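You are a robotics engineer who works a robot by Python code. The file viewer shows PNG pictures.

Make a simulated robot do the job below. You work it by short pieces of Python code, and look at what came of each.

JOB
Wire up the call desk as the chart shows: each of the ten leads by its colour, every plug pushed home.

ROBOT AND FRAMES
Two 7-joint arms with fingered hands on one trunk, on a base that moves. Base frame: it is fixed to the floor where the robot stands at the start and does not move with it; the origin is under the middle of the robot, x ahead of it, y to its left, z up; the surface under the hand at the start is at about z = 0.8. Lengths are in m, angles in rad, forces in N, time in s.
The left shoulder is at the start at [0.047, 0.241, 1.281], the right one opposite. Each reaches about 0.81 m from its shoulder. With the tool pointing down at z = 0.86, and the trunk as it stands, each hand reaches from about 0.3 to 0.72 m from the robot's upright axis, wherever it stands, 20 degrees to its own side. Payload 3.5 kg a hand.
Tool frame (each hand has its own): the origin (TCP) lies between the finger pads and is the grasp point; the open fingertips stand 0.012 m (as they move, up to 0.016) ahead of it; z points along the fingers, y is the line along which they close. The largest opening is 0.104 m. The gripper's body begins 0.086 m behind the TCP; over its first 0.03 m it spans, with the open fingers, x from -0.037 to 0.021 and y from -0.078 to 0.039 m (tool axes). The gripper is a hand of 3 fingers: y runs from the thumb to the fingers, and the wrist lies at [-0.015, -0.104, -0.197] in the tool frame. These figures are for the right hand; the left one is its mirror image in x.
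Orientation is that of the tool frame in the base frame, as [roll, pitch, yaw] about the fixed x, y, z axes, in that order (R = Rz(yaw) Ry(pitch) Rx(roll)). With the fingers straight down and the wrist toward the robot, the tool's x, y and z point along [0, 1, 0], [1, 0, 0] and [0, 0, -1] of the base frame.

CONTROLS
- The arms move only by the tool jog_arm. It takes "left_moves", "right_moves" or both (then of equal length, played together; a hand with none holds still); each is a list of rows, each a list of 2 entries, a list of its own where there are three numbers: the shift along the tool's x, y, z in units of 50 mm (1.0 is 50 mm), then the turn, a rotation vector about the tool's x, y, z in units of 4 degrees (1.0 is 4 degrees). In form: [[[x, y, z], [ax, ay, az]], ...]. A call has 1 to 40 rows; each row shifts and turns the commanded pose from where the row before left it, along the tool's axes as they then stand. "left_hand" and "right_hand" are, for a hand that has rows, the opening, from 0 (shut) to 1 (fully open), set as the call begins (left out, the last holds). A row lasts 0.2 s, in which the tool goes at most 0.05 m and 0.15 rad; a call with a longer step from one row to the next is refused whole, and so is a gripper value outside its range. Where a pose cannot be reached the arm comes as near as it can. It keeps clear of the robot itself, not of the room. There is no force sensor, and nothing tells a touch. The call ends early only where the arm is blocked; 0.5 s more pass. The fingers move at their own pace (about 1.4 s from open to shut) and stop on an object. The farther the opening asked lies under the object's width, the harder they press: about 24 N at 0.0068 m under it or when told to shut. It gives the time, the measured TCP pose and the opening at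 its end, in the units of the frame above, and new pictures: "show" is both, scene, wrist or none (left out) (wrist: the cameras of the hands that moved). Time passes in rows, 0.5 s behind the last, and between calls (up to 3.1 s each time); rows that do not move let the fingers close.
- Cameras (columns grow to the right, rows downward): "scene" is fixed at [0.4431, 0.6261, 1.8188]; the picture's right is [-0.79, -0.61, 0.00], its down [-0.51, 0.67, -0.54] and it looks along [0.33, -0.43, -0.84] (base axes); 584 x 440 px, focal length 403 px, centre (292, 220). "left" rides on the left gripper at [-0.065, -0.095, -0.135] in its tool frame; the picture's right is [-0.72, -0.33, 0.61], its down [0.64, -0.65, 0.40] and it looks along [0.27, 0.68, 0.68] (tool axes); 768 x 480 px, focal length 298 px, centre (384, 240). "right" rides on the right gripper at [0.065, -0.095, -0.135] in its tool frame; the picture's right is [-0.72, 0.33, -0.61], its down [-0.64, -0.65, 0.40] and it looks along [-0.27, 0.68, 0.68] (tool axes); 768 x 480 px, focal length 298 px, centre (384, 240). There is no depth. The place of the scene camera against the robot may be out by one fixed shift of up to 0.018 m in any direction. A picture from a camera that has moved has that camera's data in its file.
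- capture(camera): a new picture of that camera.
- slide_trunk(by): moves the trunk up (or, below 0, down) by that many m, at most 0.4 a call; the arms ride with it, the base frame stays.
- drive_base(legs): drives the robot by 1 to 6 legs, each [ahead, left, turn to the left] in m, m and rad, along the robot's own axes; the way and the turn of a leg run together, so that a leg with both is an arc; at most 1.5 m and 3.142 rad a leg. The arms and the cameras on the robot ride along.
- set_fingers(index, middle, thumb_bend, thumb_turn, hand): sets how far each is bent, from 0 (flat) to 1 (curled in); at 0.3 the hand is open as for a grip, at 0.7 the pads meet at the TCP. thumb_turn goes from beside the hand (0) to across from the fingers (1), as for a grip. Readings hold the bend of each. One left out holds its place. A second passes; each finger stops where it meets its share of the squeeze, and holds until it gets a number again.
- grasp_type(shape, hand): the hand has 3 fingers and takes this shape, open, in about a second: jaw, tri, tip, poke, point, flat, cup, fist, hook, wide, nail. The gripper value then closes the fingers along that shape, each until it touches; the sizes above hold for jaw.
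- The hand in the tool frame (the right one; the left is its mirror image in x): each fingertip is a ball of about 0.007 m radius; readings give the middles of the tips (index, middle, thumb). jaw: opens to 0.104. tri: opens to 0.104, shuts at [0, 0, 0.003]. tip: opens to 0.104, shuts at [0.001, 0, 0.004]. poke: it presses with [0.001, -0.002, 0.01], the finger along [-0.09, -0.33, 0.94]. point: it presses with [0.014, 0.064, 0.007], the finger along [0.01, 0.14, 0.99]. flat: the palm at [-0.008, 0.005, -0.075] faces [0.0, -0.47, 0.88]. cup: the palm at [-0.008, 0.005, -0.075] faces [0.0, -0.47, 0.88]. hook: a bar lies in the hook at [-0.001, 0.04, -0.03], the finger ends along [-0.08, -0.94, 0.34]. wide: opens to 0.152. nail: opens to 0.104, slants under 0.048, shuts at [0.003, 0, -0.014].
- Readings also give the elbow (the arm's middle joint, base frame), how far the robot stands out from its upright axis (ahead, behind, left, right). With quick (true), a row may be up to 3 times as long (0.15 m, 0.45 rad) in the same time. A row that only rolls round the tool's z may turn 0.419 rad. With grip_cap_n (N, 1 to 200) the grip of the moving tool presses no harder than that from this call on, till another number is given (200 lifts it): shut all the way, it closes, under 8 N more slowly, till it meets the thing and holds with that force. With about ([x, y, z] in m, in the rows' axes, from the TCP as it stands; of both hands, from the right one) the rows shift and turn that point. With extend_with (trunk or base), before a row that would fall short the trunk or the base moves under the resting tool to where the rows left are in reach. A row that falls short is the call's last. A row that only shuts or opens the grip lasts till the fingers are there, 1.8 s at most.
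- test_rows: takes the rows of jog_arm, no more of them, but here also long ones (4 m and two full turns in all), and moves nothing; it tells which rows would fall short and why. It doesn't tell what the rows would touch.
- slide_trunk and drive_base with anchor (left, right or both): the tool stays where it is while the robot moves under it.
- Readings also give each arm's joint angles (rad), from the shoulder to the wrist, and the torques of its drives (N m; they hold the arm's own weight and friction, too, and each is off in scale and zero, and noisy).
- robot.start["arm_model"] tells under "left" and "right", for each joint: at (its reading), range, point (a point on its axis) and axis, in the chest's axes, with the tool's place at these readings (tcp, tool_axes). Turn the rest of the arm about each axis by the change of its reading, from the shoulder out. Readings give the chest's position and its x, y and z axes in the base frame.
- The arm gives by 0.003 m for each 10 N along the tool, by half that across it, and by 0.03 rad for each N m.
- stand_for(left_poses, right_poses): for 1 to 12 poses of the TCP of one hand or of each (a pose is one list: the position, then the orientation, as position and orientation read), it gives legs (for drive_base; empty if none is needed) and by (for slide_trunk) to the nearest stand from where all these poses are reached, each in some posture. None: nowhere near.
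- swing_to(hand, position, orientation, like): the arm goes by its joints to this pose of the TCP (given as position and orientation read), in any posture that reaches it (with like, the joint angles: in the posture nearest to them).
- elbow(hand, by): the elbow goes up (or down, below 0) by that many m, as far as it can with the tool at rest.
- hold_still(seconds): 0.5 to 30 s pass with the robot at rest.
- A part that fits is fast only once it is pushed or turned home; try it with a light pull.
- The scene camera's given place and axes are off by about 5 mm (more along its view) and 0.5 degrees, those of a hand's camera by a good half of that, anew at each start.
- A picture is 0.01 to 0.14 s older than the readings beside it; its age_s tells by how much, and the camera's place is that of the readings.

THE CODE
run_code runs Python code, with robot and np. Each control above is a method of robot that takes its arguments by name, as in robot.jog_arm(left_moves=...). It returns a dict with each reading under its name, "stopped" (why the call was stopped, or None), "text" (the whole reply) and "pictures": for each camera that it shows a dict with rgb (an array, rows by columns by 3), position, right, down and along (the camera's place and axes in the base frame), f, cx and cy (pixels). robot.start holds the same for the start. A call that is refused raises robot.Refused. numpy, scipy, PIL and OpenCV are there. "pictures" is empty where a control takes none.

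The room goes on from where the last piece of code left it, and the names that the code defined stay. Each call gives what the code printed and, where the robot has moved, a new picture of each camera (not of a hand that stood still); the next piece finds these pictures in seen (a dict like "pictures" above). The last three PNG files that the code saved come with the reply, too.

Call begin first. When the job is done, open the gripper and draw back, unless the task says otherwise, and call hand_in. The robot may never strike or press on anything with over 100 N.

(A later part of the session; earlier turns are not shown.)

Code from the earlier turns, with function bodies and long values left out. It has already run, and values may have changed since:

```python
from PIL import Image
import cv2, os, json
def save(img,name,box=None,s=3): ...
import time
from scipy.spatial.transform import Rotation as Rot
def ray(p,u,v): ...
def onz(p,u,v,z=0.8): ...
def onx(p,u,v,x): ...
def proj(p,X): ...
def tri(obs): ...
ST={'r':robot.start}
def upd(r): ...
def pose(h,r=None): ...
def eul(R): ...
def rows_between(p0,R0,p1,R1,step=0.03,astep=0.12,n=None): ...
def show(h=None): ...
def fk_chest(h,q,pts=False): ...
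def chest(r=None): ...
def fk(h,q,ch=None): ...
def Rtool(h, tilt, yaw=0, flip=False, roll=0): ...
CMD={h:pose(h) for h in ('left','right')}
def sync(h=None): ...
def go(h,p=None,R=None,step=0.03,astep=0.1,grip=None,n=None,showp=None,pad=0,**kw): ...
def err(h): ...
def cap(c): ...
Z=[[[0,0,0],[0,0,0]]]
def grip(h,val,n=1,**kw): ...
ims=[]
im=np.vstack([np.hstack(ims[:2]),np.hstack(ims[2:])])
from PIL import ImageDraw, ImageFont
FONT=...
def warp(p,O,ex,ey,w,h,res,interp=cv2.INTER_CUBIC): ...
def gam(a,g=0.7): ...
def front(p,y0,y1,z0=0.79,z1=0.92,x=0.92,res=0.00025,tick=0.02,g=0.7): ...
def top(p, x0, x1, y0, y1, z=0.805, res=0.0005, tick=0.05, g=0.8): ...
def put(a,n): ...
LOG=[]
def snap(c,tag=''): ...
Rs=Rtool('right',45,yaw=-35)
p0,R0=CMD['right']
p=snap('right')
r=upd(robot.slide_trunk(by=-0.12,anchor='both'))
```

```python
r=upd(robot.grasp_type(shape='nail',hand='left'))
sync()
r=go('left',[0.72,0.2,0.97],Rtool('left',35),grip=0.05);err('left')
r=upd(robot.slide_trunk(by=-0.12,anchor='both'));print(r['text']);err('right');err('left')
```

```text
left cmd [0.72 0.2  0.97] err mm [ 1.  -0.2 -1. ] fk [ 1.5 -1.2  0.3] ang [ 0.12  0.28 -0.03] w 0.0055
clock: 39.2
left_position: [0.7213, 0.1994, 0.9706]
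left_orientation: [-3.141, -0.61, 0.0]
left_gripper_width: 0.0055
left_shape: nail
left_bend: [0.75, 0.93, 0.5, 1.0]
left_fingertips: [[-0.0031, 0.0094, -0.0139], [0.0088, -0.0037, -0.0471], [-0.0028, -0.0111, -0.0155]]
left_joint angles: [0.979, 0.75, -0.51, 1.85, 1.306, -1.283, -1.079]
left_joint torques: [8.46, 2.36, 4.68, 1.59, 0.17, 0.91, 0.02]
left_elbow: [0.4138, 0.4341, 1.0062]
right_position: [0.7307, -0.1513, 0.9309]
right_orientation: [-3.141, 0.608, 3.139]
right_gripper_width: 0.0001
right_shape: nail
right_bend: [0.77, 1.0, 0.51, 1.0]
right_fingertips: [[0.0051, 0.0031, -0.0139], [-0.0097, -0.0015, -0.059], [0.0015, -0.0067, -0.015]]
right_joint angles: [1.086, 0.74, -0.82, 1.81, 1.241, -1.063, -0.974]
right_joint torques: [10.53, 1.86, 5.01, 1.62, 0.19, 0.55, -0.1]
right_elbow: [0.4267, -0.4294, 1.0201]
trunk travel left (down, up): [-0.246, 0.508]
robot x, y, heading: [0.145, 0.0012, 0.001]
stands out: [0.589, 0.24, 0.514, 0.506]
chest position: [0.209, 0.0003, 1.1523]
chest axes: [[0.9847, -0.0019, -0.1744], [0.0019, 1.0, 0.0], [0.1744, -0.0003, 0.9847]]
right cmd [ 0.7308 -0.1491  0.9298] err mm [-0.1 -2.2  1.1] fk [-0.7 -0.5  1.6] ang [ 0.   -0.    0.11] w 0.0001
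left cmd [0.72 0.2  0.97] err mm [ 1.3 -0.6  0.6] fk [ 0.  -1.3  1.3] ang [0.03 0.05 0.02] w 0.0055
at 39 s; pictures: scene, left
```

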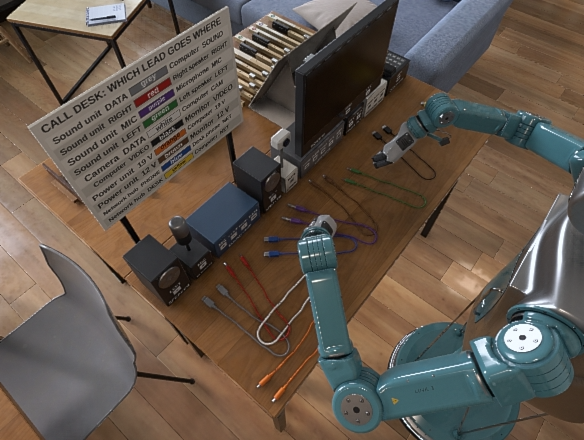

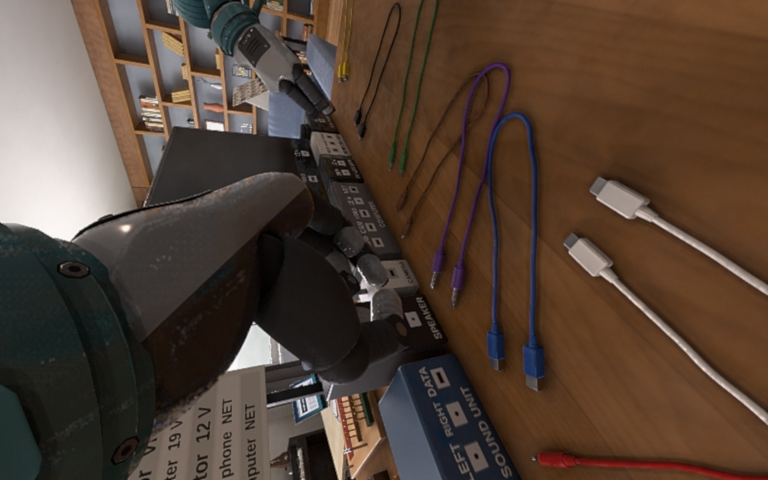

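```python
Rs=Rtool('right',40,yaw=-15)
SV=[]
for y in (-0.03,-0.11,-0.19,-0.27,-0.35,-0.43,-0.51,-0.58):
    go('right',[0.81 if y>-0.5 else 0.79,y,0.90],Rs,grip=0.05);err('right')
    SV.append(snap('right','sv'))
ims=[front(p,p['cmd'][0][1]+0.08,p['cmd'][0][1]-0.12,z1=0.93,res=0.0003) for p in SV]
put(np.vstack([np.hstack(ims[0:2]),np.hstack(ims[2:4])]),'a.png')
put(np.vstack([np.hstack(ims[4:6]),np.hstack(ims[6:8])]),'b.png')
```

```text
right cmd [ 0.81 -0.03  0.9 ] err mm [-0.3  0.9 -1. ] fk [-1.4  0.6  0.3] ang [-0.14 -0.25  0.01] w 0.0054
right cmd [ 0.81 -0.11  0.9 ] err mm [-1.  -0.3  0.1] fk [-1.9  1.3  1. ] ang [-0.11 -0.32  0.22] w 0.0054
right cmd [ 0.81 -0.19  0.9 ] err mm [-1.5 -1.1  1.8] fk [-2.2 -0.7  1.2] ang [-0.11 -0.32  0.22] w 0.0054
right cmd [ 0.81 -0.27  0.9 ] err mm [-0.8 -1.5  0.1] fk [-1.  -0.9  0.2] ang [-0.15 -0.31  0.12] w 0.0054
right cmd [ 0.81 -0.35  0.9 ] err mm [ 0.3  0.6 -0.7] fk [ 0.   0.3 -0.5] ang [-0.15 -0.31  0.12] w 0.0054
right cmd [ 0.81 -0.43  0.9 ] err mm [ 2.7 -1.5  1.4] fk [ 2.  -1.3  1.7] ang [-0.15 -0.31  0.12] w 0.0054
right cmd [ 0.79 -0.51  0.9 ] err mm [ 3.5 -1.3  0.4] fk [ 2.4 -0.3 -0.6] ang [-0.08 -0.39  0.21] w 0.0054
OFF right [ 0.0018  0.0227 -0.0005] [ 0.0094 -0.4094  0.5661]
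clock: 48.0
left_position: [0.7206, 0.1979, 0.9697]
left_orientation: [3.139, -0.608, 0.001]
left_gripper_width: 0.0055
left_shape: nail
left_bend: [0.75, 0.93, 0.5, 1.0]
left_fingertips: [[-0.0031, 0.0094, -0.0139], [0.0088, -0.0037, -0.0471], [-0.0028, -0.0111, -0.0155]]
left_joint angles: [0.974, 0.749, -0.511, 1.847, 1.302, -1.279, -1.082]
left_joint torques: [8.49, 2.52, 5.06, 1.65, 0.29, 0.8
right cmd [ 0.7918 -0.5573  0.8995] err mm [0. 0. 0.] fk [-0.4  0.2  0.4] ang [0. 0. 0.] w 0.0054
at 48 s; pictures: scene, right, a.png, b.png
```

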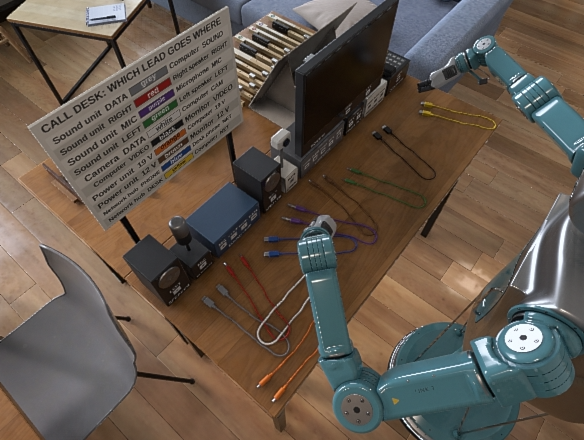

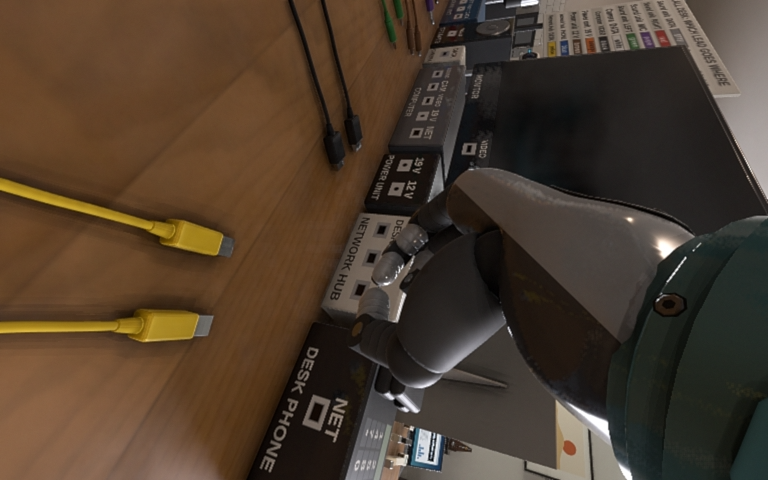

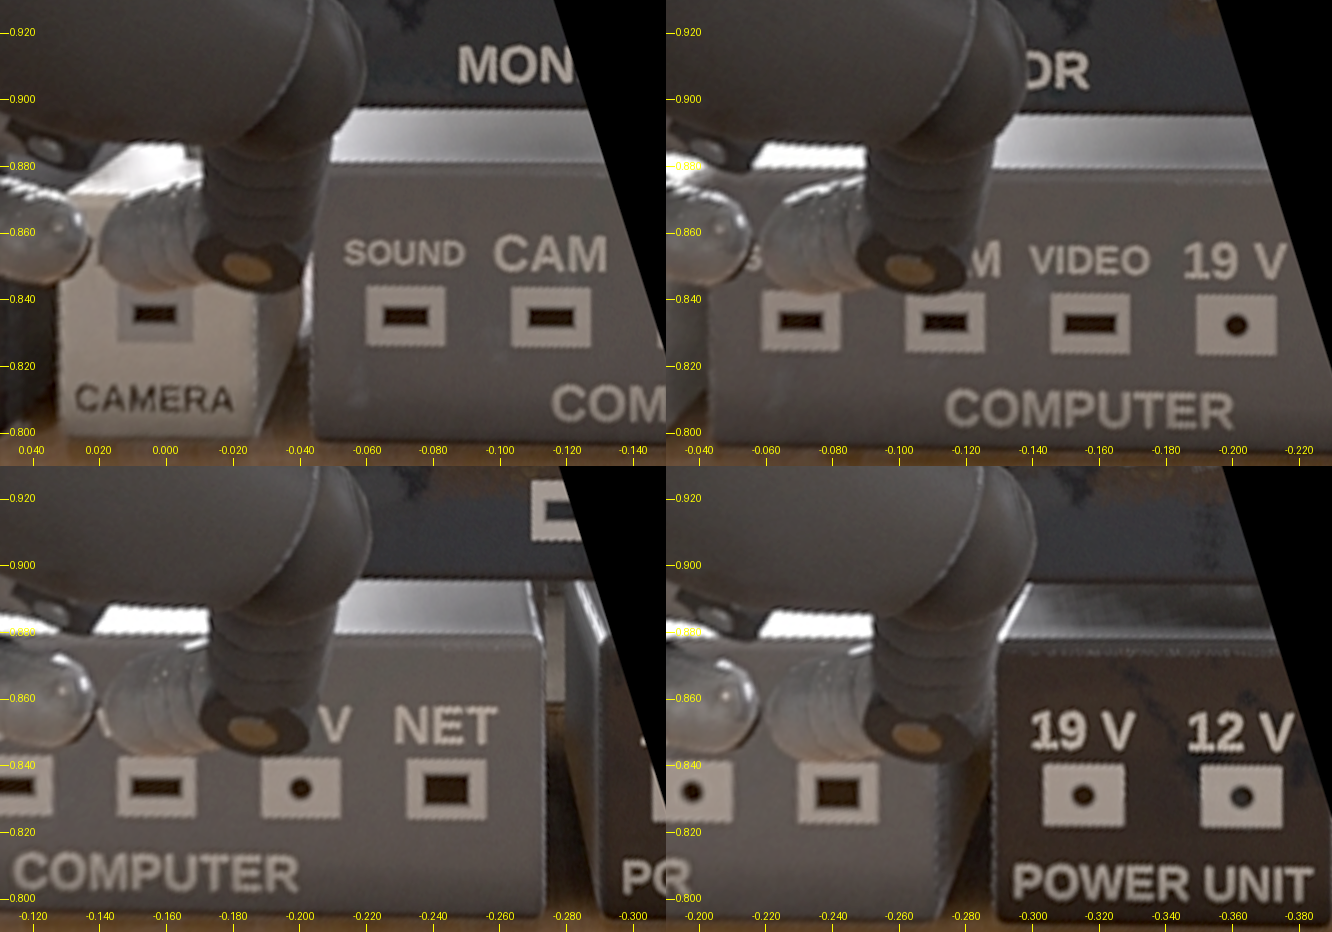

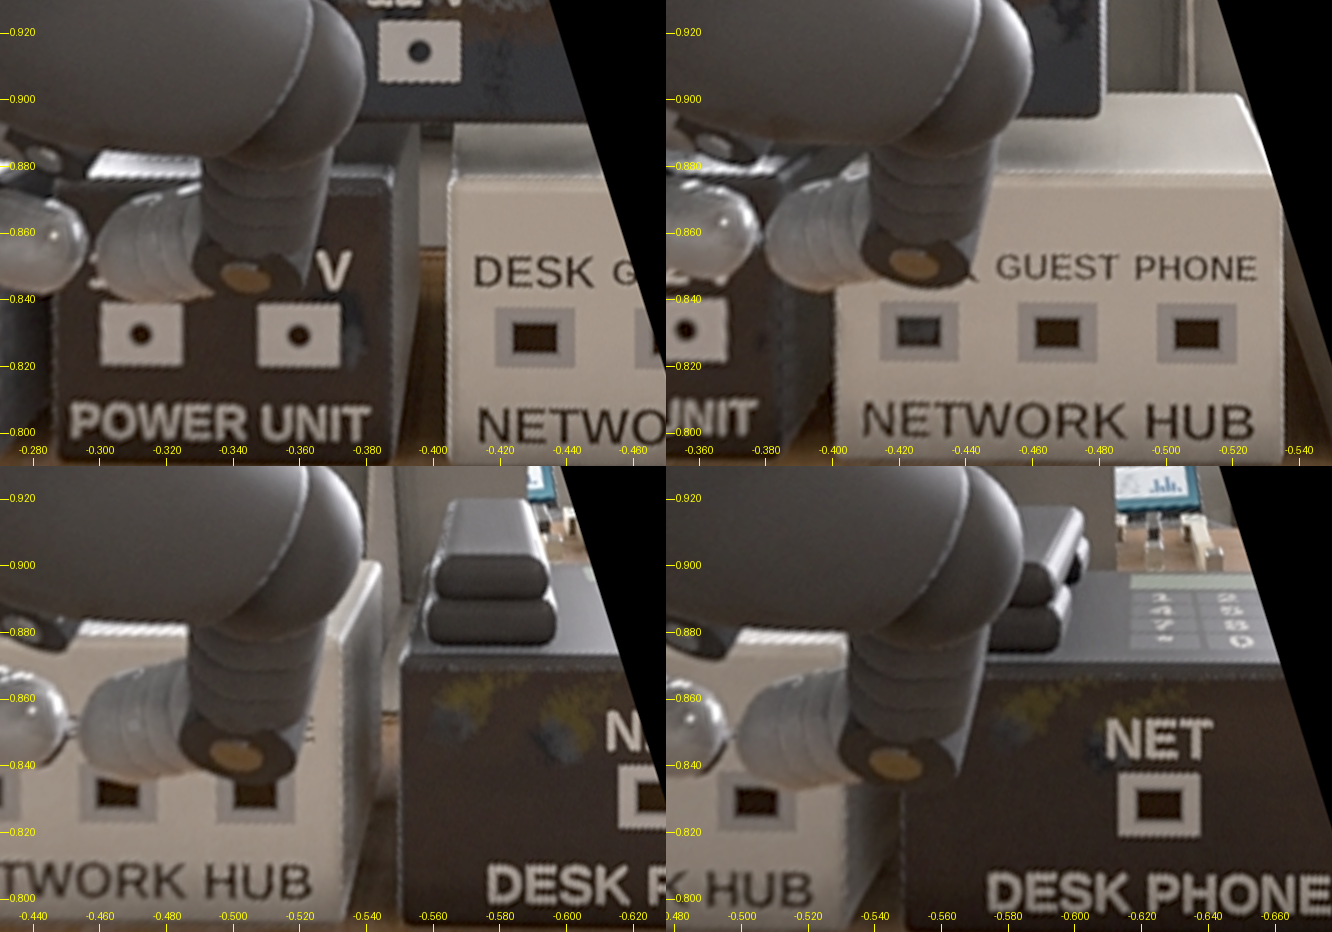

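```python
go('right',[0.75,-0.35,0.93],Rtool('right',35))
Rs=Rtool('left',40,yaw=15)
SL=[]
for y in (-0.1,-0.03,0.06,0.14,0.22,0.30,0.38,0.45):
    go('left',[0.81,y,0.90],Rs,grip=0.05);err('left')
    SL.append(snap('left','sv'))
ims=[front(p,p['cmd'][0][1]+0.12,p['cmd'][0][1]-0.08,z1=0.93,res=0.0003,x=0.925) for p in SL]
put(np.vstack([np.hstack(ims[0:2][::-1]),np.hstack(ims[2:4][::-1])]),'a.png')
put(np.vstack([np.hstack(ims[4:6][::-1]),np.hstack(ims[6:8][::-1])]),'b.png')
```

```text
left cmd [ 0.81 -0.1   0.9 ] err mm [ 0.7 -0.6 -0.3] fk [ 1.2 -0.6 -0.1] ang [ 0.26  0.31 -0.23] w 0.0055
left cmd [ 0.81 -0.03  0.9 ] err mm [ 0.8 -1.9 -1.5] fk [ 1.2 -1.1 -2. ] ang [ 0.24  0.07 -0.41] w 0.0055
left cmd [0.81 0.06 0.9 ] err mm [ 1.9 -0.7 -1.5] fk [ 2.  -1.  -0.6] ang [ 0.08  0.32 -0.49] w 0.0055
left cmd [0.81 0.14 0.9 ] err mm [ 0.7  0.2 -0.7] fk [ 1.7  0.6 -0.7] ang [ 0.08  0.32 -0.49] w 0.0055
left cmd [0.81 0.22 0.9 ] err mm [ 1.2  1.  -0.5] fk [ 1.3 -0.2 -0. ] ang [ 0.08  0.32 -0.49] w 0.0055
left cmd [0.81 0.3  0.9 ] err mm [ 0.5 -0.1 -0.1] fk [ 1.  -0.8  0.3] ang [ 0.09  0.27 -0.26] w 0.0055
left cmd [0.81 0.38 0.9 ] err mm [ 2.7 -0.8  0.4] fk [ 2.1 -0.8  0.6] ang [ 0.02  0.19 -0.45] w 0.0055
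left cmd [0.81 0.45 0.9 ] err mm [ 0.7 -0.8  0.9] fk [ 1.2 -1.   0.6] ang [-0.09  0.22 -0.01] w 0.0055
at 60 s; pictures: scene, right, left, a.png, b.png
```

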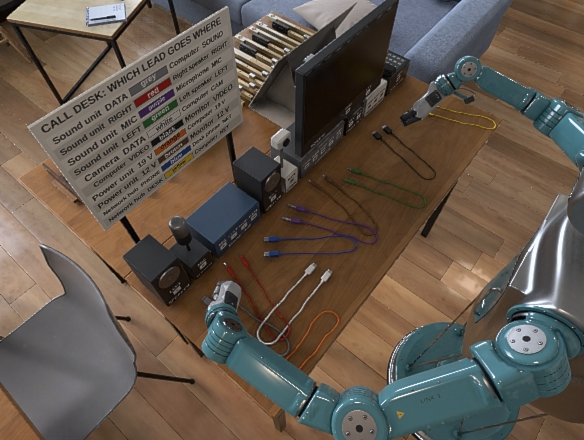

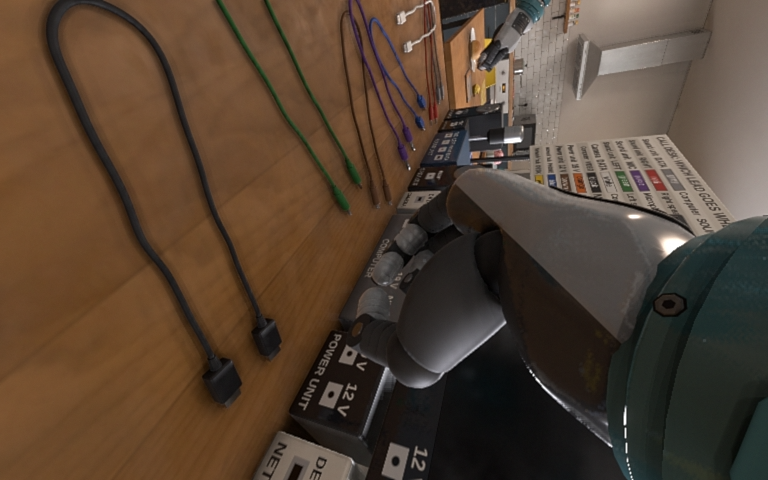

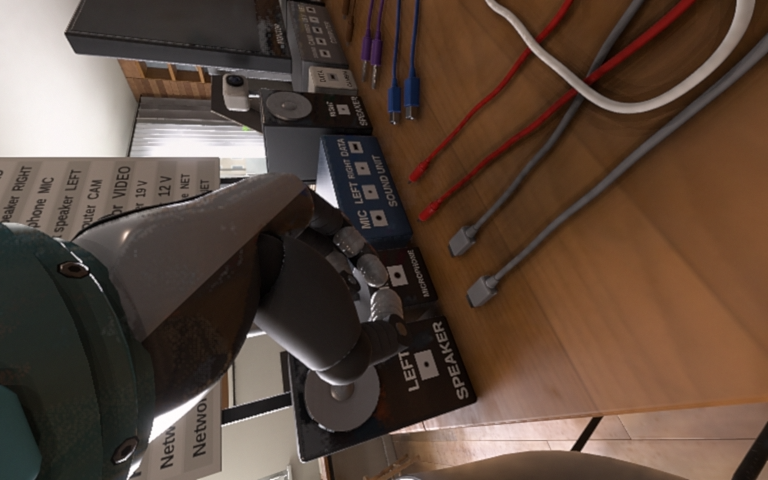

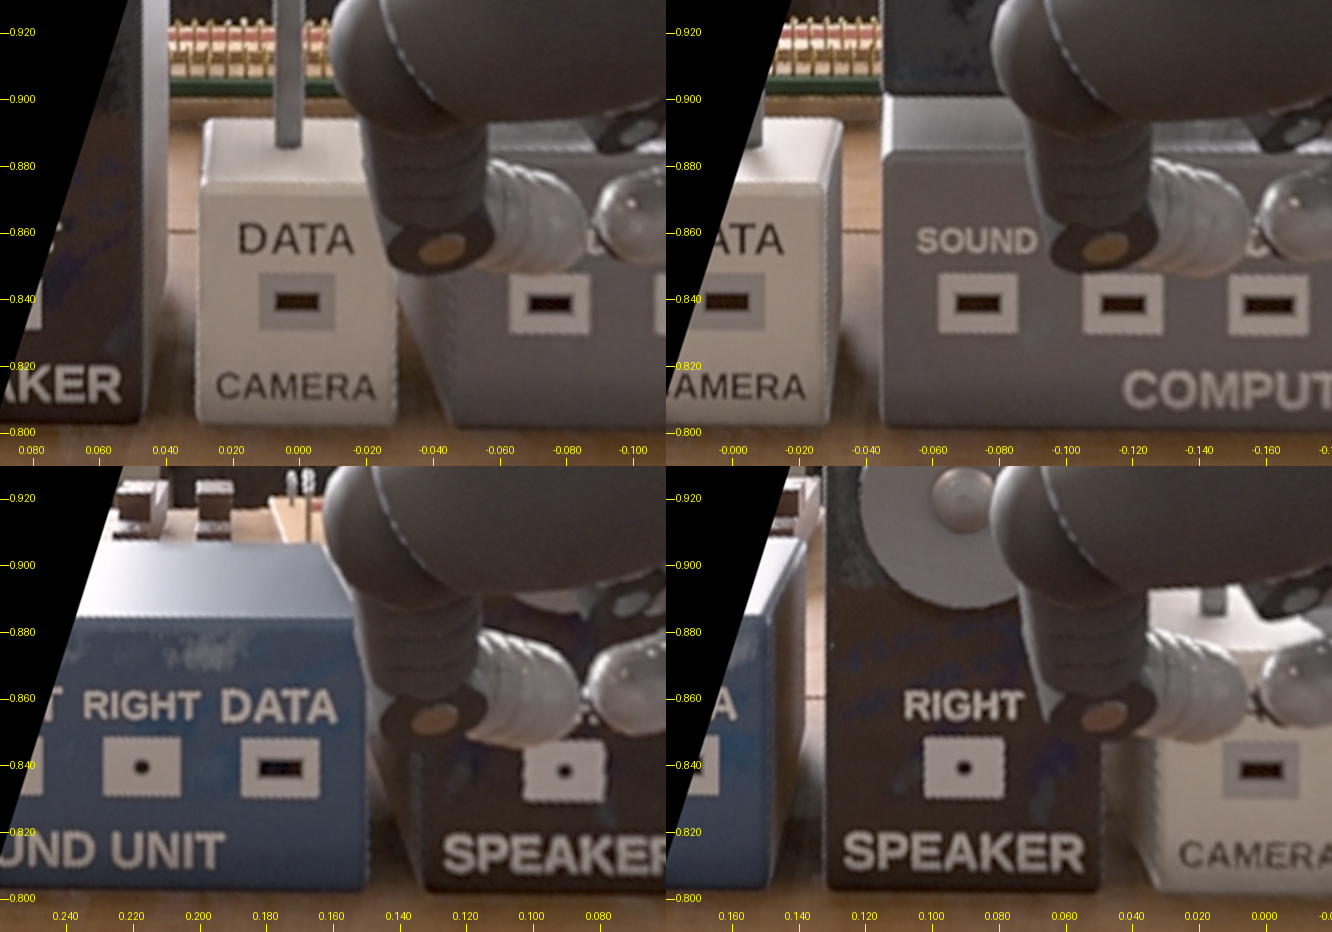

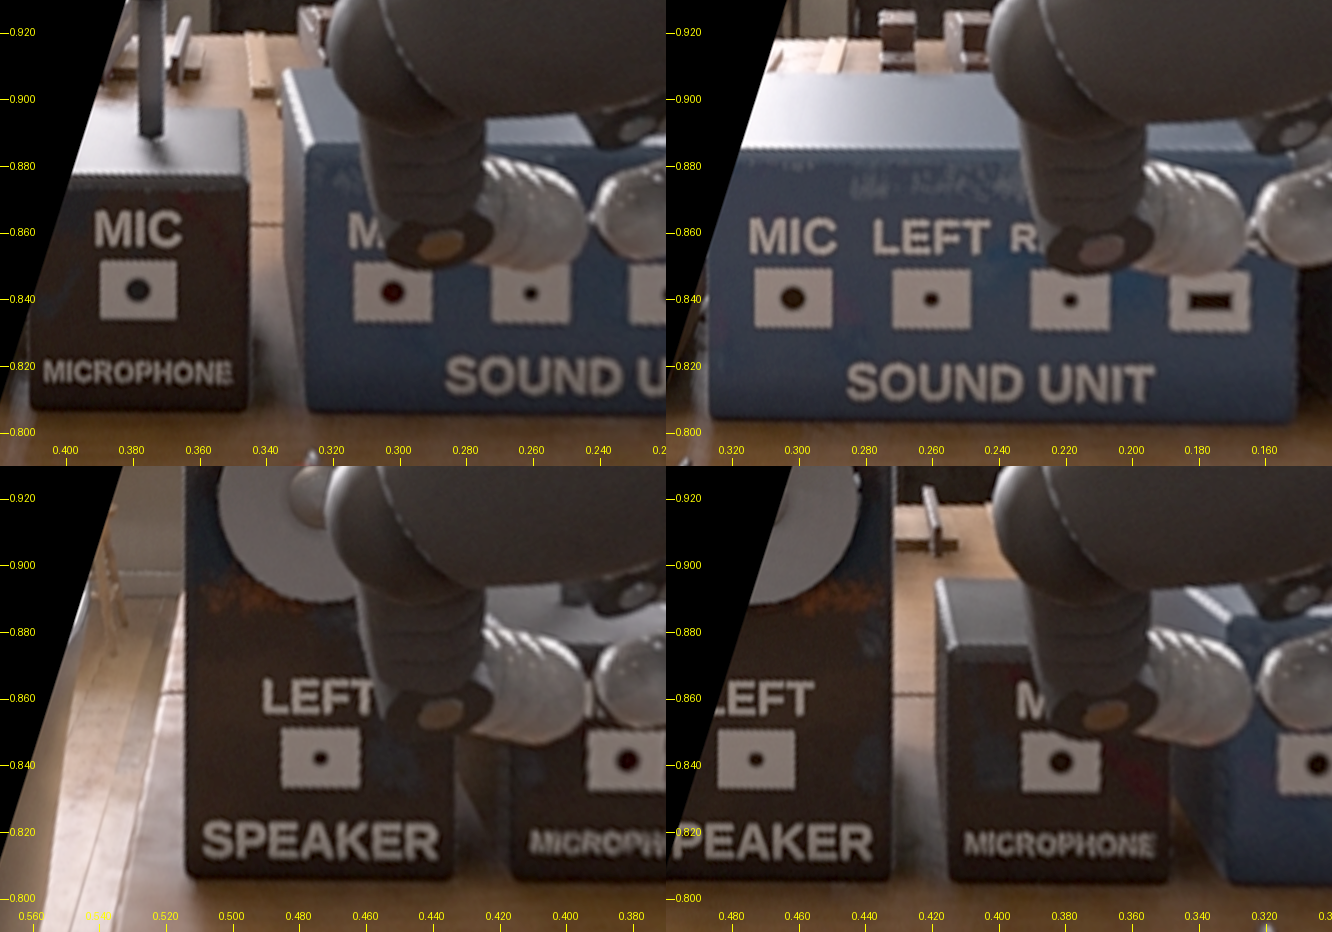

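```python
CAL=[]
def Rdef(h,pitch=0,yaw=0,roll=0):
    R=np.array([[0,1,0],[1,0,0],[0,0,-1.]]).T
    return Rot.from_euler('z',yaw,degrees=True).as_matrix()@Rot.from_euler('y',-pitch,degrees=True).as_matrix()@Rot.from_euler('x',roll,degrees=True).as_matrix()@R
def reach(h,p,R):
    p0,R0=CMD[h]
    t=robot.test_rows(**{h+'_moves':rows_between(p0,R0,np.array(p,float),R,step=0.05,astep=0.15)[:40]})['text']
    return t.startswith('every row'),t
def cal_views(h,lst):
    for p,R in lst:
        ok,t=reach(h,p,R)
        if not ok: print('skip',p,t[:200]);continue
        go(h,p,R);err(h);CAL.append(snap(h,'cal'))
cal_views('right',[([0.80,-0.25,0.92],Rtool('right',55,yaw=-30)),
 ([0.84,-0.33,0.94],Rtool('right',55,yaw=-10)),
 ([0.80,-0.30,0.96],Rtool('right',20,yaw=-40)),
 ([0.80,-0.28,0.90],Rdef('right',15,yaw=25)),
 ([0.80,-0.25,0.90],Rdef('right',25,yaw=0)),
 ([0.82,-0.38,0.92],Rdef('right',30,yaw=-10)),
 ([0.82,-0.15,0.90],Rdef('right',20,yaw=10)),
 ([0.80,0.0,0.90],Rdef('right',20,yaw=25)),
 ([0.80,0.08,0.90],Rtool('right',35,yaw=-20)),
 ([0.78,0.15,0.92],Rtool('right',35,yaw=0)),
 ([0.75,-0.2,0.93],Rtool('right',35,yaw=-10)),
 ])
```

```text
right cmd [ 0.8  -0.25  0.92] err mm [ 0.8 -2.8  1.1] fk [ 0.7 -3.3 -0.1] ang [-0.08  0.17 -0.27] w 0.0054
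right cmd [ 0.84 -0.33  0.94] err mm [ 0.6 -3.3 -0.6] fk [ 0.5 -3.5 -0.1] ang [-0.11  0.07 -0.29] w 0.0054
right cmd [ 0.8  -0.3   0.96] err mm [ 1.6 -3.7  0.1] fk [ 2.4 -3.3  1.2] ang [ 0.03  0.43 -0.23] w 0.0054
right cmd [ 0.8  -0.28  0.9 ] err mm [ 0.9 -2.2  1.2] fk [ 2.1 -2.3  1.5] ang [-0.26  0.15 -0.07] w 0.0054
right cmd [ 0.8  -0.25  0.9 ] err mm [ 0.7 -3.5  0. ] fk [ 1.4 -4.7  0.3] ang [-0.23  0.27 -0.33] w 0.0054
right cmd [ 0.82 -0.38  0.92] err mm [-0.8 -4.   1. ] fk [ 0.6 -3.3  0.8] ang [-0.01  0.29  0.04] w 0.0054
right cmd [ 0.82 -0.15  0.9 ] err mm [ 1.4 -3.8 -2. ] fk [ 0.5 -3.7 -1.1] ang [-0.15  0.18 -0.31] w 0.0054
right cmd [0.8 0.  0.9] err mm [ 2.2 -2.2 -2.8] fk [ 1.5 -2.  -1.6] ang [-0.41  0.34 -0.35] w 0.0054
right cmd [0.8  0.08 0.9 ] err mm [ 4.  -2.5  1.3] fk [ 4.5 -2.1  0.3] ang [ 0.15  0.18 -0.09] w 0.0054
right cmd [0.78 0.15 0.92] err mm [ 1.1 -2.  -0.9] fk [ 1.5 -0.3 -1.3] ang [-0.03  0.28 -0.23] w 0.0054
right cmd [ 0.75 -0.2   0.93] err mm [ 1.2 -2.6 -0.3] fk [ 0.2 -2.6 -1. ] ang [-0.02  0.05  0.03] w 0.0054
at 80 s; pictures: scene, right
```

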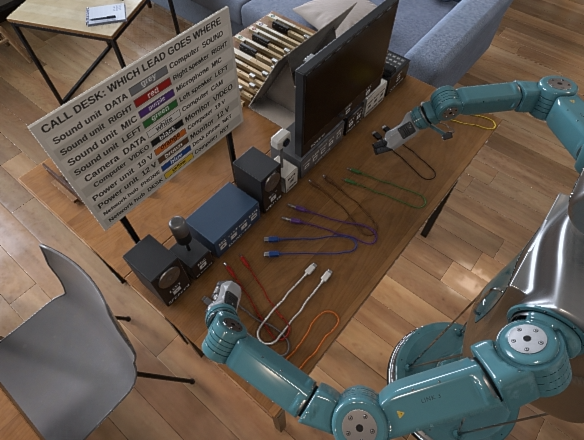

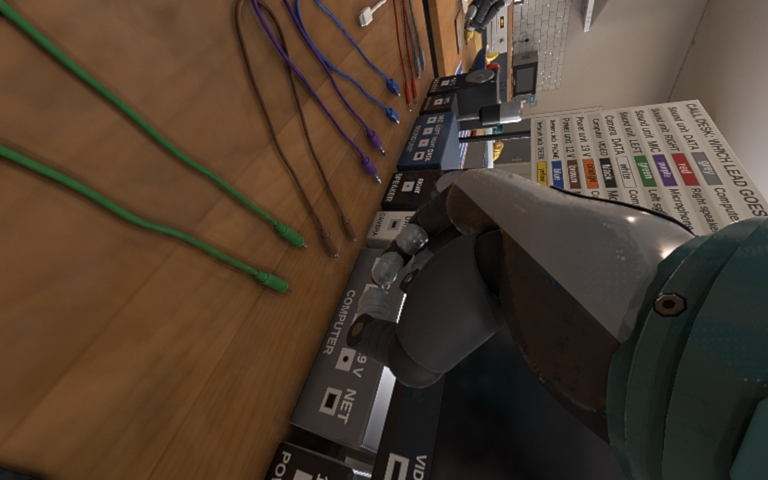

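```python
go('right',[0.72,-0.35,0.95],Rtool('right',35,yaw=-10))
cal_views('left',[([0.80,0.3,0.92],Rtool('left',55,yaw=30)),
 ([0.84,0.25,0.94],Rtool('left',55,yaw=10)),
 ([0.80,0.25,0.96],Rtool('left',20,yaw=40)),
 ([0.80,0.36,0.90],Rdef('left',15,yaw=-25)),
 ([0.80,0.35,0.90],Rdef('left',25,yaw=0)),
 ([0.82,0.45,0.92],Rdef('left',30,yaw=10)),
 ([0.82,0.2,0.90],Rdef('left',20,yaw=-10)),
 ([0.80,0.0,0.90],Rdef('left',20,yaw=-25)),
 ([0.80,-0.08,0.92],Rdef('left',20,yaw=-25)),
 ([0.78,-0.15,0.92],Rtool('left',35,yaw=0)),
 ([0.75,0.2,0.93],Rtool('left',35,yaw=10)),
 ])
```

```text
left cmd [0.8  0.3  0.92] err mm [ 1.4 -2.  -0.7] fk [ 2.1 -1.9  0.6] ang [-0.01  0.19 -0.26] w 0.0055
left cmd [0.84 0.25 0.94] err mm [-0.5 -1.9  0.3] fk [ 0.7 -2.1 -2.1] ang [ 0.17  0.08 -0.23] w 0.0055
left cmd [0.8  0.25 0.96] err mm [ 0.1 -0.4 -0.2] fk [ 1.5  0.4 -0.7] ang [0.13 0.49 0.03] w 0.0055
left cmd [0.8  0.36 0.9 ] err mm [ 2.6 -1.2  0.1] fk [ 2.8 -1.2  0.2] ang [-0.25  0.13 -0.31] w 0.0055
left cmd [0.8  0.35 0.9 ] err mm [ 1.1 -0.6 -0.6] fk [ 1.  -0.2 -0.9] ang [-0.06  0.33 -0.1 ] w 0.0055
left cmd [0.82 0.45 0.92] err mm [ 2.   0.3 -0.2] fk [ 2.8  0.3 -1.4] ang [-0.09  0.16 -0.25] w 0.0055
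left cmd [0.82 0.2  0.9 ] err mm [ 0.7 -1.5  0.3] fk [ 1.9 -0.8 -0.4] ang [ 0.02 -0.21 -0.07] w 0.0055
left cmd [0.8 0.  0.9] err mm [ 0.6 -0.1 -1.3] fk [ 0.7 -1.2 -0. ] ang [ 0.4   0.03 -0.03] w 0.0055
left cmd [ 0.8  -0.08  0.92] err mm [ 0.5  0.1 -0.5] fk [ 0.9  0.7 -0.6] ang [ 0.4   0.03 -0.03] w 0.0055
left cmd [ 0.78 -0.15  0.92] err mm [-0.5 -0.3 -0.6] fk [0.5 0.1 0.7] ang [0.12 0.11 0.09] w 0.0055
left cmd [0.75 0.2  0.93] err mm [ 1.4 -0.5 -2.1] fk [ 2.4 -1.1 -0.2] ang [-0.1  -0.14 -0.46] w 0.0055
at 102 s; pictures: scene, right, left
```

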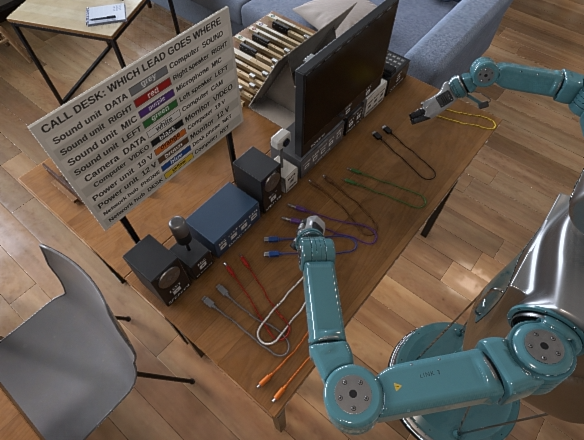

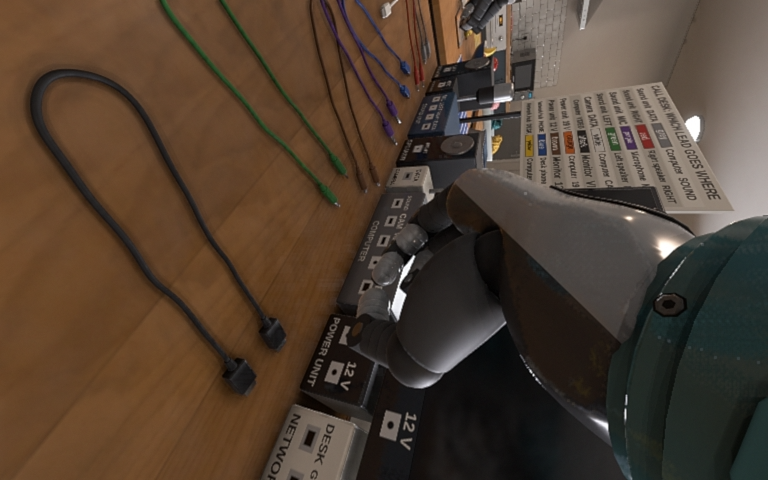

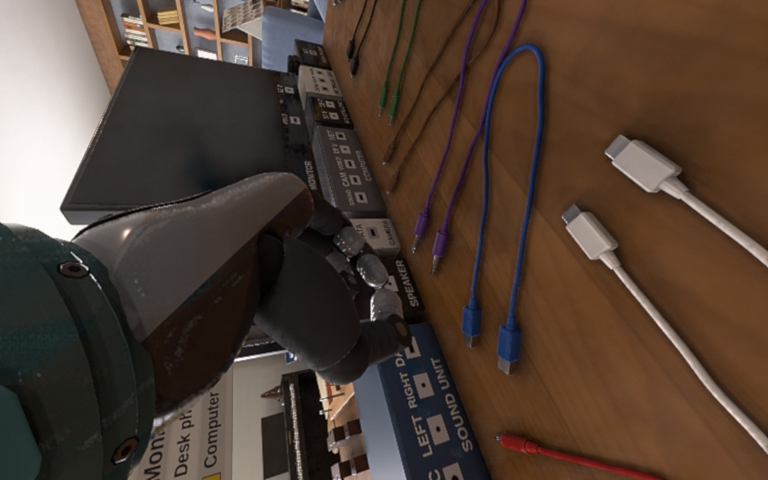

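```python
from scipy.optimize import least_squares
from scipy.special import erf
SY=dict(spkL=0.473,mic=0.379,suMIC=0.302,suLEFT=0.261,suRIGHT=0.219,suDATA=0.177,spkR=0.090,cam=0.002,cSOUND=-0.072,cCAM=-0.115,cVIDEO=-0.158,c19=-0.201,cNET=-0.243,p19=-0.314,p12=-0.361,hDESK=-0.429,hGUEST=-0.470,hPHONE=-0.511,phone=-0.622)
SOCK={k:np.array([0.921+0.025*y,y,0.836]) for k,y in SY.items()}
SOCK['mVIDEO']=np.array([0.94,-0.275,0.912]);SOCK['m12']=np.array([0.937,-0.385,0.912])
HOLE=dict(spkL=(4.2,),mic=(7,),suMIC=(7,),suLEFT=(4.2,),suRIGHT=(4.2,),suDATA=(13,5.4),spkR=(4.2,),cam=(13,5.4),cSOUND=(13,5.4),cCAM=(13,5.4),cVIDEO=(15,5.4),c19=(6.4,),cNET=(13,8.8),p19=(6.4,),p12=(6.4,),hDESK=(13,8.8),hGUEST=(13,8.8),hPHONE=(13,8.8),phone=(13,8.8),mVIDEO=(15,5.4),m12=(6.4,))
YAW=[np.radians(-1.4)]
def axes():
    a=YAW[0];return np.array([np.cos(a),np.sin(a),0]),np.array([-np.sin(a),np.cos(a),0]),np.array([0,0,1.])
def boxf(U,V,w,h,sx,sy):
    return 0.25*(erf((U+w/2)/sx)-erf((U-w/2)/sx))*(erf((V+h/2)/sy)-erf((V-h/2)/sy))
def model(U,V,k,sx,sy):
    pl=boxf(U,V,24,18,sx,sy);H=HOLE[k]
    ho=boxf(U,V,H[0],H[1],sx,sy) if len(H)==2 else 0.5*(1-erf((np.hypot(U,V)-H[0]/2)/((sx+sy)/2)))
    return pl,ho
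def detect(p,k,search=12,dbg=False):
    ex,ey,ez=axes();c=SOCK[k];res=0.4
    d=c-p['position'];dist=np.linalg.norm(d)
    if d@p['along']<0.05 or dist>0.42 or d@ex/dist<0.35:return None
    cs=proj(p,np.array([c+a*ey*0.014+b*ez*0.011 for a in(-1,1) for b in(-1,1)]))
    Hh,Ww=p['rgb'].shape[:2]
    if cs.min()<2 or cs[:,0].max()>Ww-2 or cs[:,1].max()>Hh-2:return None
    nw=int((15+search)/res);nh=int((11.5+search)/res)
    a=warp(p,c+ey*nw*res*1e-3+ez*nh*res*1e-3,-ey,-ez,2*nw+1,2*nh+1,res*1e-3).astype(np.float32).mean(2)
    tw=int(15/res);th=int(11.5/res)
    U,V=np.meshgrid(np.arange(-tw,tw+1)*res,np.arange(-th,th+1)*res)
    pl,ho=model(U,V,k,1,1)
    light=k in('cam','hDESK','hGUEST','hPHONE')
    T=((1.15-0.15*pl-ho) if light else (0.35+0.65*pl-ho)).astype(np.float32)
    m=cv2.matchTemplate(a,T,cv2.TM_CCOEFF_NORMED);j,i=np.unravel_index(m.argmax(),m.shape)
    if m.max()<0.75:return None
    pa=a[j:j+2*th+1,i:i+2*tw+1];u0=(i+tw-nw)*res;v0=(j+th-nh)*res
    def f(x):
        pl,ho=model(U-x[0],V-x[1],k,x[2],x[3])
        A=np.stack([np.ones(U.size),pl.ravel(),ho.ravel()],1)
        co=np.linalg.lstsq(A,pa.ravel(),rcond=None)[0];return A@co-pa.ravel()
    s=least_squares(f,[0,0,1,1],bounds=([-3,-3,.3,.3],[3,3,4,4]))
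    q=np.sqrt(np.mean(s.fun**2))/pa.std()
    if q>0.3:return None
    X=c-ey*(u0+s.x[0])*1e-3-ez*(v0+s.x[1])*1e-3
    return proj(p,X),q
t=time.time()
for p in LOG:
    p['det']={}
    for k in SOCK:
        d=detect(p,k)
        if d:p['det'][k]=d
    print(p['id'],p['cam'],{k:round(v[1],2) for k,v in p['det'].items()})
print(time.time()-t)
```

```text
0 right {'cCAM': np.float64(0.14), 'cVIDEO': np.float64(0.14), 'c19': np.float64(0.13)}
1 right {'suDATA': np.float64(0.15), 'spkR': np.float64(0.15), 'cSOUND': np.float64(0.16), 'cCAM': np.float64(0.16)}
2 right {'spkR': np.float64(0.17), 'cam': np.float64(0.13), 'cSOUND': np.float64(0.18), 'cVIDEO': np.float64(0.16), 'c19': np.float64(0.14)}
3 right {'cam': np.float64(0.11), 'cSOUND': np.float64(0.14), 'cCAM': np.float64(0.13), 'cVIDEO': np.float64(0.19), 'c19': np.float64(0.22), 'cNET': np.float64(0.15)}
4 right {'cSOUND': np.float64(0.15), 'cCAM': np.float64(0.13), 'cVIDEO': np.float64(0.13), 'c19': np.float64(0.12), 'cNET': np.float64(0.17), 'p19': np.float64(0.12), 'p12': np.float64(0.13)}
5 right {'cCAM': np.float64(0.14), 'cVIDEO': np.float64(0.14), 'c19': np.float64(0.14), 'cNET': np.float64(0.13), 'p19': np.float64(0.27), 'p12': np.float64(0.11), 'hDESK': np.float64(0.1)}
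6 right {'c19': np.float64(0.13), 'cNET': np.float64(0.14), 'p19': np.float64(0.12), 'p12': np.float64(0.1), 'hDESK': np.float64(0.12), 'hGUEST': np.float64(0.1), 'hPHONE': np.float64(0.11)}
7 right {'p19': np.float64(0.15), 'p12': np.float64(0.12)}
8 right {'p12': np.float64(0.14), 'hDESK': np.float64(0.11), 'hGUEST': np.float64(0.29), 'phone': np.float64(0.18)}
9 left {'cSOUND': np.float64(0.18), 'cCAM': np.float64(0.25), 'cVIDEO': np.float64(0.19), 'c19': np.float64(0.18), 'cNET': np.float64(0.18), 'p19': np.float64(0.12)}
10 left {'cam': np.float64(0.13), 'cSOUND': np.float64(0.19), 'cCAM': np.float64(0.15), 'cVIDEO': np.float64(0.17), 'c19': np.float64(0.18), 'cNET': np.float64(0.18)}
11 left {'spkR': np.float64(0.12), 'cam': np.float64(0.22), 'cSOUND': np.float64(0.15), 'cCAM': np.float64(0.16), 'cVIDEO': np.float64(0.16)}
12 left {'suRIGHT': np.float64(0.16), 'suDATA': np.float64(0.15), 'spkR': np.float64(0.3), 'cam': np.float64(0.15), 'cSOUND': np.float64(0.16)}
13 left {'suMIC': np.float64(0.16), 'suLEFT': np.float64(0.13), 'suDATA': np.float64(0.27), 'spkR': np.float64(0.1), 'cam': np.float64(0.14)}
14 left {'mic': np.float64(0.16), 'suRIGHT': np.float64(0.18), 'suDATA': np.float64(0.15), 'spkR': np.float64(0.12)}
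15 left {'spkL': np.float64(0.1), 'suMIC': np.float64(0.15), 'suLEFT': np.float64(0.12), 'suRIGHT': np.float64(0.11), 'suDATA': np.float64(0.13)}
16 left {'spkL': np.float64(0.11), 'mic': np.float64(0.2), 'suMIC': np.float64(0.13), 'suLEFT': np.float64(0.11), 'suRIGHT': np.float64(0.11)}
17 right {'cam': np.float64(0.1), 'cSOUND': np.float64(0.15), 'cCAM': np.float64(0.13), 'cVIDEO': np.float64(0.14), 'c19': np.float64(0.12), 'cNET': np.float64(0.14), 'p19': np.float64(0.1), 'p12': np.float64(0.12)}
18 right {'cCAM': np.float64(0.15), 'cVIDEO': np.float64(0.14), 'c19': np.float64(0.13), 'cNET': np.float64(0.14), 'p19': np.float64(0.12), 'p12': np.float64(0.13), 'hDESK': np.float64(0.11)}
19 right {'cSOUND': np.float64(0.23), 'cCAM': np.float64(0.17), 'cVIDEO': np.float64(0.21), 'c19': np.float64(0.13), 'cNET': np.float64(0.18), 'p19': np.float64(0.14), 'p12': np.float64(0.16), 'hDESK': np.float64(0.1)}
20 right {'cam': np.float64(0.12), 'cSOUND': np.float64(0.17), 'cCAM': np.float64(0.15), 'cVIDEO': np.float64(0.13), 'c19': np.float64(0.12), 'cNET': np.float64(0.13), 'hDESK': np.float64(0.11), 'hGUEST': np.float64(0.1)}
21 right {'cam': np.float64(0.14), 'cSOUND': np.float64(0.17), 'cCAM': np.float64(0.16), 'cVIDEO': np.float64(0.15), 'c19': np.float64(0.12), 'cNET': np.float64(0.14), 'hGUEST': np.float64(0.11)}
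22 right {'c19': np.float64(0.17), 'cNET': np.float64(0.17), 'p19': np.float64(0.13), 'p12': np.float64(0.13), 'hDESK': np.float64(0.12)}
23 right {'spkR': np.float64(0.11), 'cam': np.float64(0.12), 'cSOUND': np.float64(0.15), 'cCAM': np.float64(0.14), 'cVIDEO': np.float64(0.15), 'p19': np.float64(0.12), 'p12': np.float64(0.12)}
24 right {'suLEFT': np.float64(0.13), 'suRIGHT': np.float64(0.13), 'suDATA': np.float64(0.16), 'spkR': np.float64(0.14), 'cVIDEO': np.float64(0.15)}
25 right {'suMIC': np.float64(0.16), 'suLEFT': np.float64(0.13), 'suRIGHT': np.float64(0.13), 'cam': np.float64(0.12)}
26 right {'spkR': np.float64(0.13)}
27 right {'c19': np.float64(0.17), 'cNET': np.float64(0.14)}
28 left {'mic': np.float64(0.13), 'suMIC': np.float64(0.13), 'suLEFT': np.float64(0.12), 'suRIGHT': np.float64(0.12), 'suDATA': np.float64(0.13), 'spkR': np.float64(0.1)}
29 left {'suMIC': np.float64(0.17), 'suLEFT': np.float64(0.15), 'suRIGHT': np.float64(0.14), 'suDATA': np.float64(0.14), 'spkR': np.float64(0.1), 'cam': np.float64(0.14)}
30 left {'mic': np.float64(0.16), 'suLEFT': np.float64(0.26), 'suRIGHT': np.float64(0.16), 'suDATA': np.float64(0.16), 'spkR': np.float64(0.11)}
31 left {'suMIC': np.float64(0.11), 'suLEFT': np.float64(0.12), 'suRIGHT': np.float64(0.13), 'suDATA': np.float64(0.15), 'spkR': np.float64(0.11)}
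32 left {'suMIC': np.float64(0.12), 'suLEFT': np.float64(0.13), 'suRIGHT': np.float64(0.13), 'suDATA': np.float64(0.15), 'spkR': np.float64(0.16)}
33 left {'spkL': np.float64(0.13), 'mic': np.float64(0.12), 'suMIC': np.float64(0.16), 'suLEFT': np.float64(0.16)}
34 left {'mic': np.float64(0.15), 'suDATA': np.float64(0.14), 'spkR': np.float64(0.11), 'cam': np.float64(0.15), 'cSOUND': np.float64(0.19)}
35 left {'suDATA': np.float64(0.15), 'cSOUND': np.float64(0.15), 'cCAM': np.float64(0.15), 'cVIDEO': np.float64(0.17), 'c19': np.float64(0.17), 'cNET': np.float64(0.17)}
36 left {'spkR': np.float64(0.1), 'cCAM': np.float64(0.15), 'cVIDEO': np.float64(0.17), 'c19': np.float64(0.17), 'cNET': np.float64(0.17), 'p19': np.float64(0.13)}
37 left {'cCAM': np.float64(0.15), 'cVIDEO': np.float64(0.16)}
38 left {'suLEFT': np.float64(0.13), 'suRIGHT': np.float64(0.12)}
15.221145391464233
at 102 s; pictures: none, as the robot has not moved
```

```python
def camT(p): return np.array(p['position']),np.stack([p['right'],p['down'],p['along']],1)
def ortho(M):
    u,_,v=np.linalg.svd(M);return u@v
HE0={}
for h in('left','right'):
    ts=[];Rs_=[]
    for p in LOG:
        if p['cam']!=h:continue
        tp,tR=pose(h,p['r']);c,C=camT(p);ts.append(tR.T@(c-tp));Rs_.append(tR.T@C)
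    print(h,np.mean(ts,0),np.std(ts,0)*1e3,np.std(Rs_,0).max())
    HE0[h]=(np.mean(ts,0),ortho(np.mean(Rs_,0)))
def toolpose_raw(p):
    c,C=p.get('raw',None) or camT(p);t,R=HE0[p['cam']];TR=ortho(C)@R.T;return c-TR@t,TR
for p in LOG: p['raw']=camT(p)
rv=lambda v:Rot.from_rotvec(v).as_matrix()
def BA(views,keys,useF=True):
    nk=len(keys);nv=len(views)
    def unpack(x):
        return x[:3*nk].reshape(-1,3),x[3*nk:3*nk+16].reshape(2,8),x[3*nk+16:].reshape(-1,6)
    TP=[toolpose_raw(p) for p in views]
    OB=[([keys.index(k) for k,d in p['det'].items() if k in keys and d[1]<0.24],np.array([d[0] for k,d in p['det'].items() if k in keys and d[1]<0.24])) for p in views]
    def f(x,split=False):
        X,he,dv=unpack(x);res=[]
        for p,(tp,tR),d,(ii,uv) in zip(views,TP,dv,OB):
            if not ii:continue
            e=he[0 if p['cam']=='left' else 1];t,R=HE0[p['cam']]
            TR=rv(d[3:])@tR;c=tp+d[:3]+TR@(t+e[:3]);C=TR@rv(e[3:6])@R
            q=(X[ii]-c)@C;xy=q[:,:2]/q[:,2:];xy=xy*(1+e[7]*(xy**2).sum(1,keepdims=True))
            res.append((xy*p['f']*(1+e[6])+[384,240]-uv).ravel())
        res=np.concatenate(res)
        if split:return res
        return np.concatenate([res/0.12,(dv[:,:3]/0.0009).ravel(),(dv[:,3:]/0.002).ravel(),(he[:,:3]/0.004).ravel(),(he[:,3:6]/0.006).ravel(),he[:,6]/(0.01 if useF else 1e-6),he[:,7]/(0.02 if useF else 1e-6)])
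    x0=np.concatenate([np.array([SOCK[k] for k in keys]).ravel(),np.zeros(16+6*nv)])
    s=least_squares(f,x0,loss='soft_l1',f_scale=2,x_scale=1e-3,max_nfev=30)
    X,he,dv=unpack(s.x);cov=np.linalg.inv(s.jac.T@s.jac);sd=np.sqrt(np.diag(cov))
    print('rms px',f(s.x,True).std(),'dv',dv.std(0));print('he',he);print('sd',sd[3*nk:3*nk+16].reshape(2,8))
    return X,he,dv
keys=[k for k in SOCK if k[0]!='m' or k=='mic']
t=time.time();X,he,dv=BA(LOG,keys);print(time.time()-t)
for k,x in zip(keys,X):print(k,x)
```

```text
left [-0.0649 -0.0942 -0.135 ] [0.8843 0.7864 0.8685] 0.0014557099100771002
right [ 0.0644 -0.0957 -0.1347] [1.0305 0.6553 1.0672] 0.0011481643686918942
code15:36: RuntimeWarning: invalid value encountered in sqrt
  X,he,dv=unpack(s.x);cov=np.linalg.inv(s.jac.T@s.jac);sd=np.sqrt(np.diag(cov))
rms px 0.018985538177715255 dv [0.0006 0.0006 0.0008 0.0006 0.0003 0.0005]
he [[-0.0025 -0.0028  0.0002 -0.0021 -0.0025  0.0028 -0.0013  0.0005]
 [-0.0019  0.0004  0.0006 -0.0025 -0.0019  0.     -0.0007  0.0003]]
sd [[0.0006 0.0012 0.0011 0.0017 0.0013 0.001  0.0041 0.0013]
 [0.0006 0.0011 0.001  0.0016 0.0014 0.001  0.0036 0.0011]]
25.652442932128906
spkL [0.9306 0.4751 0.8366]
mic [0.9283 0.3812 0.8368]
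suMIC [0.9263 0.3032 0.8369]
suLEFT [0.9255 0.2612 0.837 ]
suRIGHT [0.9246 0.2192 0.837 ]
suDATA [0.9238 0.1773 0.8369]
spkR [0.9221 0.0919 0.837 ]
cam [0.9202 0.0034 0.8369]
cSOUND [ 0.9187 -0.0716  0.8369]
cCAM [ 0.9179 -0.1146  0.8369]
cVIDEO [ 0.9169 -0.1575  0.837 ]
c19 [ 0.916  -0.2004  0.8371]
cNET [ 0.915  -0.2434  0.8371]
p19 [ 0.9136 -0.3152  0.8372]
p12 [ 0.9126 -0.3609  0.8372]
hDESK [ 0.9112 -0.4287  0.8371]
hGUEST [ 0.9104 -0.4686  0.8371]
hPHONE [ 0.9091 -0.5085  0.8374]
phone [ 0.9062 -0.6239  0.8377]
at 102 s; pictures: none, as the robot has not moved
```

```python
for k,x in zip(keys,X):SOCK[k]=x
YAW[0]=-np.arctan(np.polyfit(X[:,1],X[:,0],1)[0]);print(np.degrees(YAW[0]))
def nomHE(h):
    s=1 if h=='right' else -1
    return np.array([0.065*s,-0.095,-0.135])
for h in HE0: HE0[h]=(nomHE(h),HE0[h][1])
pr=snap('right');pl=snap('left')
u=proj(SV[4],[0.92,-0.396,0.9145])
SOCK['m12']=tri([(SV[4],*u),(pr,391,426),(pl,287,89)])[0]
SOCK['mVIDEO']=tri([(SV[7],469,149),(pl,294,120),(SV[2],*proj(SV[2],[0.92,-0.2815,0.916]))])[0]
print(SOCK['m12'],SOCK['mVIDEO'])
for p in LOG:
    p.setdefault('det',{});p.setdefault('raw',camT(p))
    for k in (('m12','mVIDEO') if p['id']<39 else SOCK):
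        d=detect(p,k)
        if d:p['det'][k]=d
print([(p['id'],k) for p in LOG for k in p['det'] if k in('m12','mVIDEO')])
def toolpose_raw(p):
    c,C=p['raw'];t,R=HE0[p['cam']];TR=ortho(C)@R.T;tp=c-TR@t
    tp2,TR2=pose(p['cam'],p['r'])
    return (tp+tp2)/2,ortho(TR+TR2)
keys=list(SOCK)
X,he,dv=BA(LOG,keys,useF=False)
for k,x in zip(keys,X):SOCK[k]=x;print(k,x)
```

```text
-1.2221465524976514
[ 0.9143 -0.3967  0.9188] [ 0.9162 -0.2799  0.9182]
[(5, 'm12'), (10, 'mVIDEO'), (18, 'm12'), (19, 'm12'), (22, 'm12'), (22, 'mVIDEO'), (35, 'mVIDEO'), (36, 'mVIDEO'), (39, 'm12')]
rms px 0.016110206536165697 dv [0.0003 0.0003 0.0005 0.0005 0.0003 0.0005]
he [[-0.002  -0.0041 -0.0032 -0.0027 -0.0028  0.0024 -0.      0.    ]
 [-0.002  -0.0003 -0.0026 -0.0036 -0.0028 -0.0009 -0.     -0.    ]]
sd [[0.0005 0.0005 0.0009 0.0012 0.0012 0.0009 0.     0.    ]
 [0.0005 0.0005 0.0009 0.0011 0.0012 0.0009 0.     0.    ]]
spkL [0.9277 0.476  0.8394]
mic [0.9258 0.3823 0.8395]
suMIC [0.9241 0.3042 0.8396]
suLEFT [0.9234 0.2622 0.8396]
suRIGHT [0.9225 0.2203 0.8397]
suDATA [0.9217 0.1783 0.8396]
spkR [0.92   0.0929 0.8397]
cam [0.9182 0.0043 0.8397]
cSOUND [ 0.9167 -0.0706  0.8398]
cCAM [ 0.9159 -0.1136  0.8398]
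cVIDEO [ 0.9151 -0.1565  0.8398]
c19 [ 0.9142 -0.1994  0.8399]
cNET [ 0.9133 -0.2424  0.8399]
p19 [ 0.912  -0.3144  0.84  ]
p12 [ 0.9111 -0.3602  0.84  ]
hDESK [ 0.9097 -0.4281  0.84  ]
hGUEST [ 0.9089 -0.4681  0.84  ]
hPHONE [ 0.9115 -0.5084  0.8384]
phone [ 0.9959 -0.626   0.799 ]
mVIDEO [ 0.9127 -0.2793  0.9219]
m12 [ 0.9106 -0.3951  0.9219]
at 102 s; pictures: none, as the robot has not moved
```

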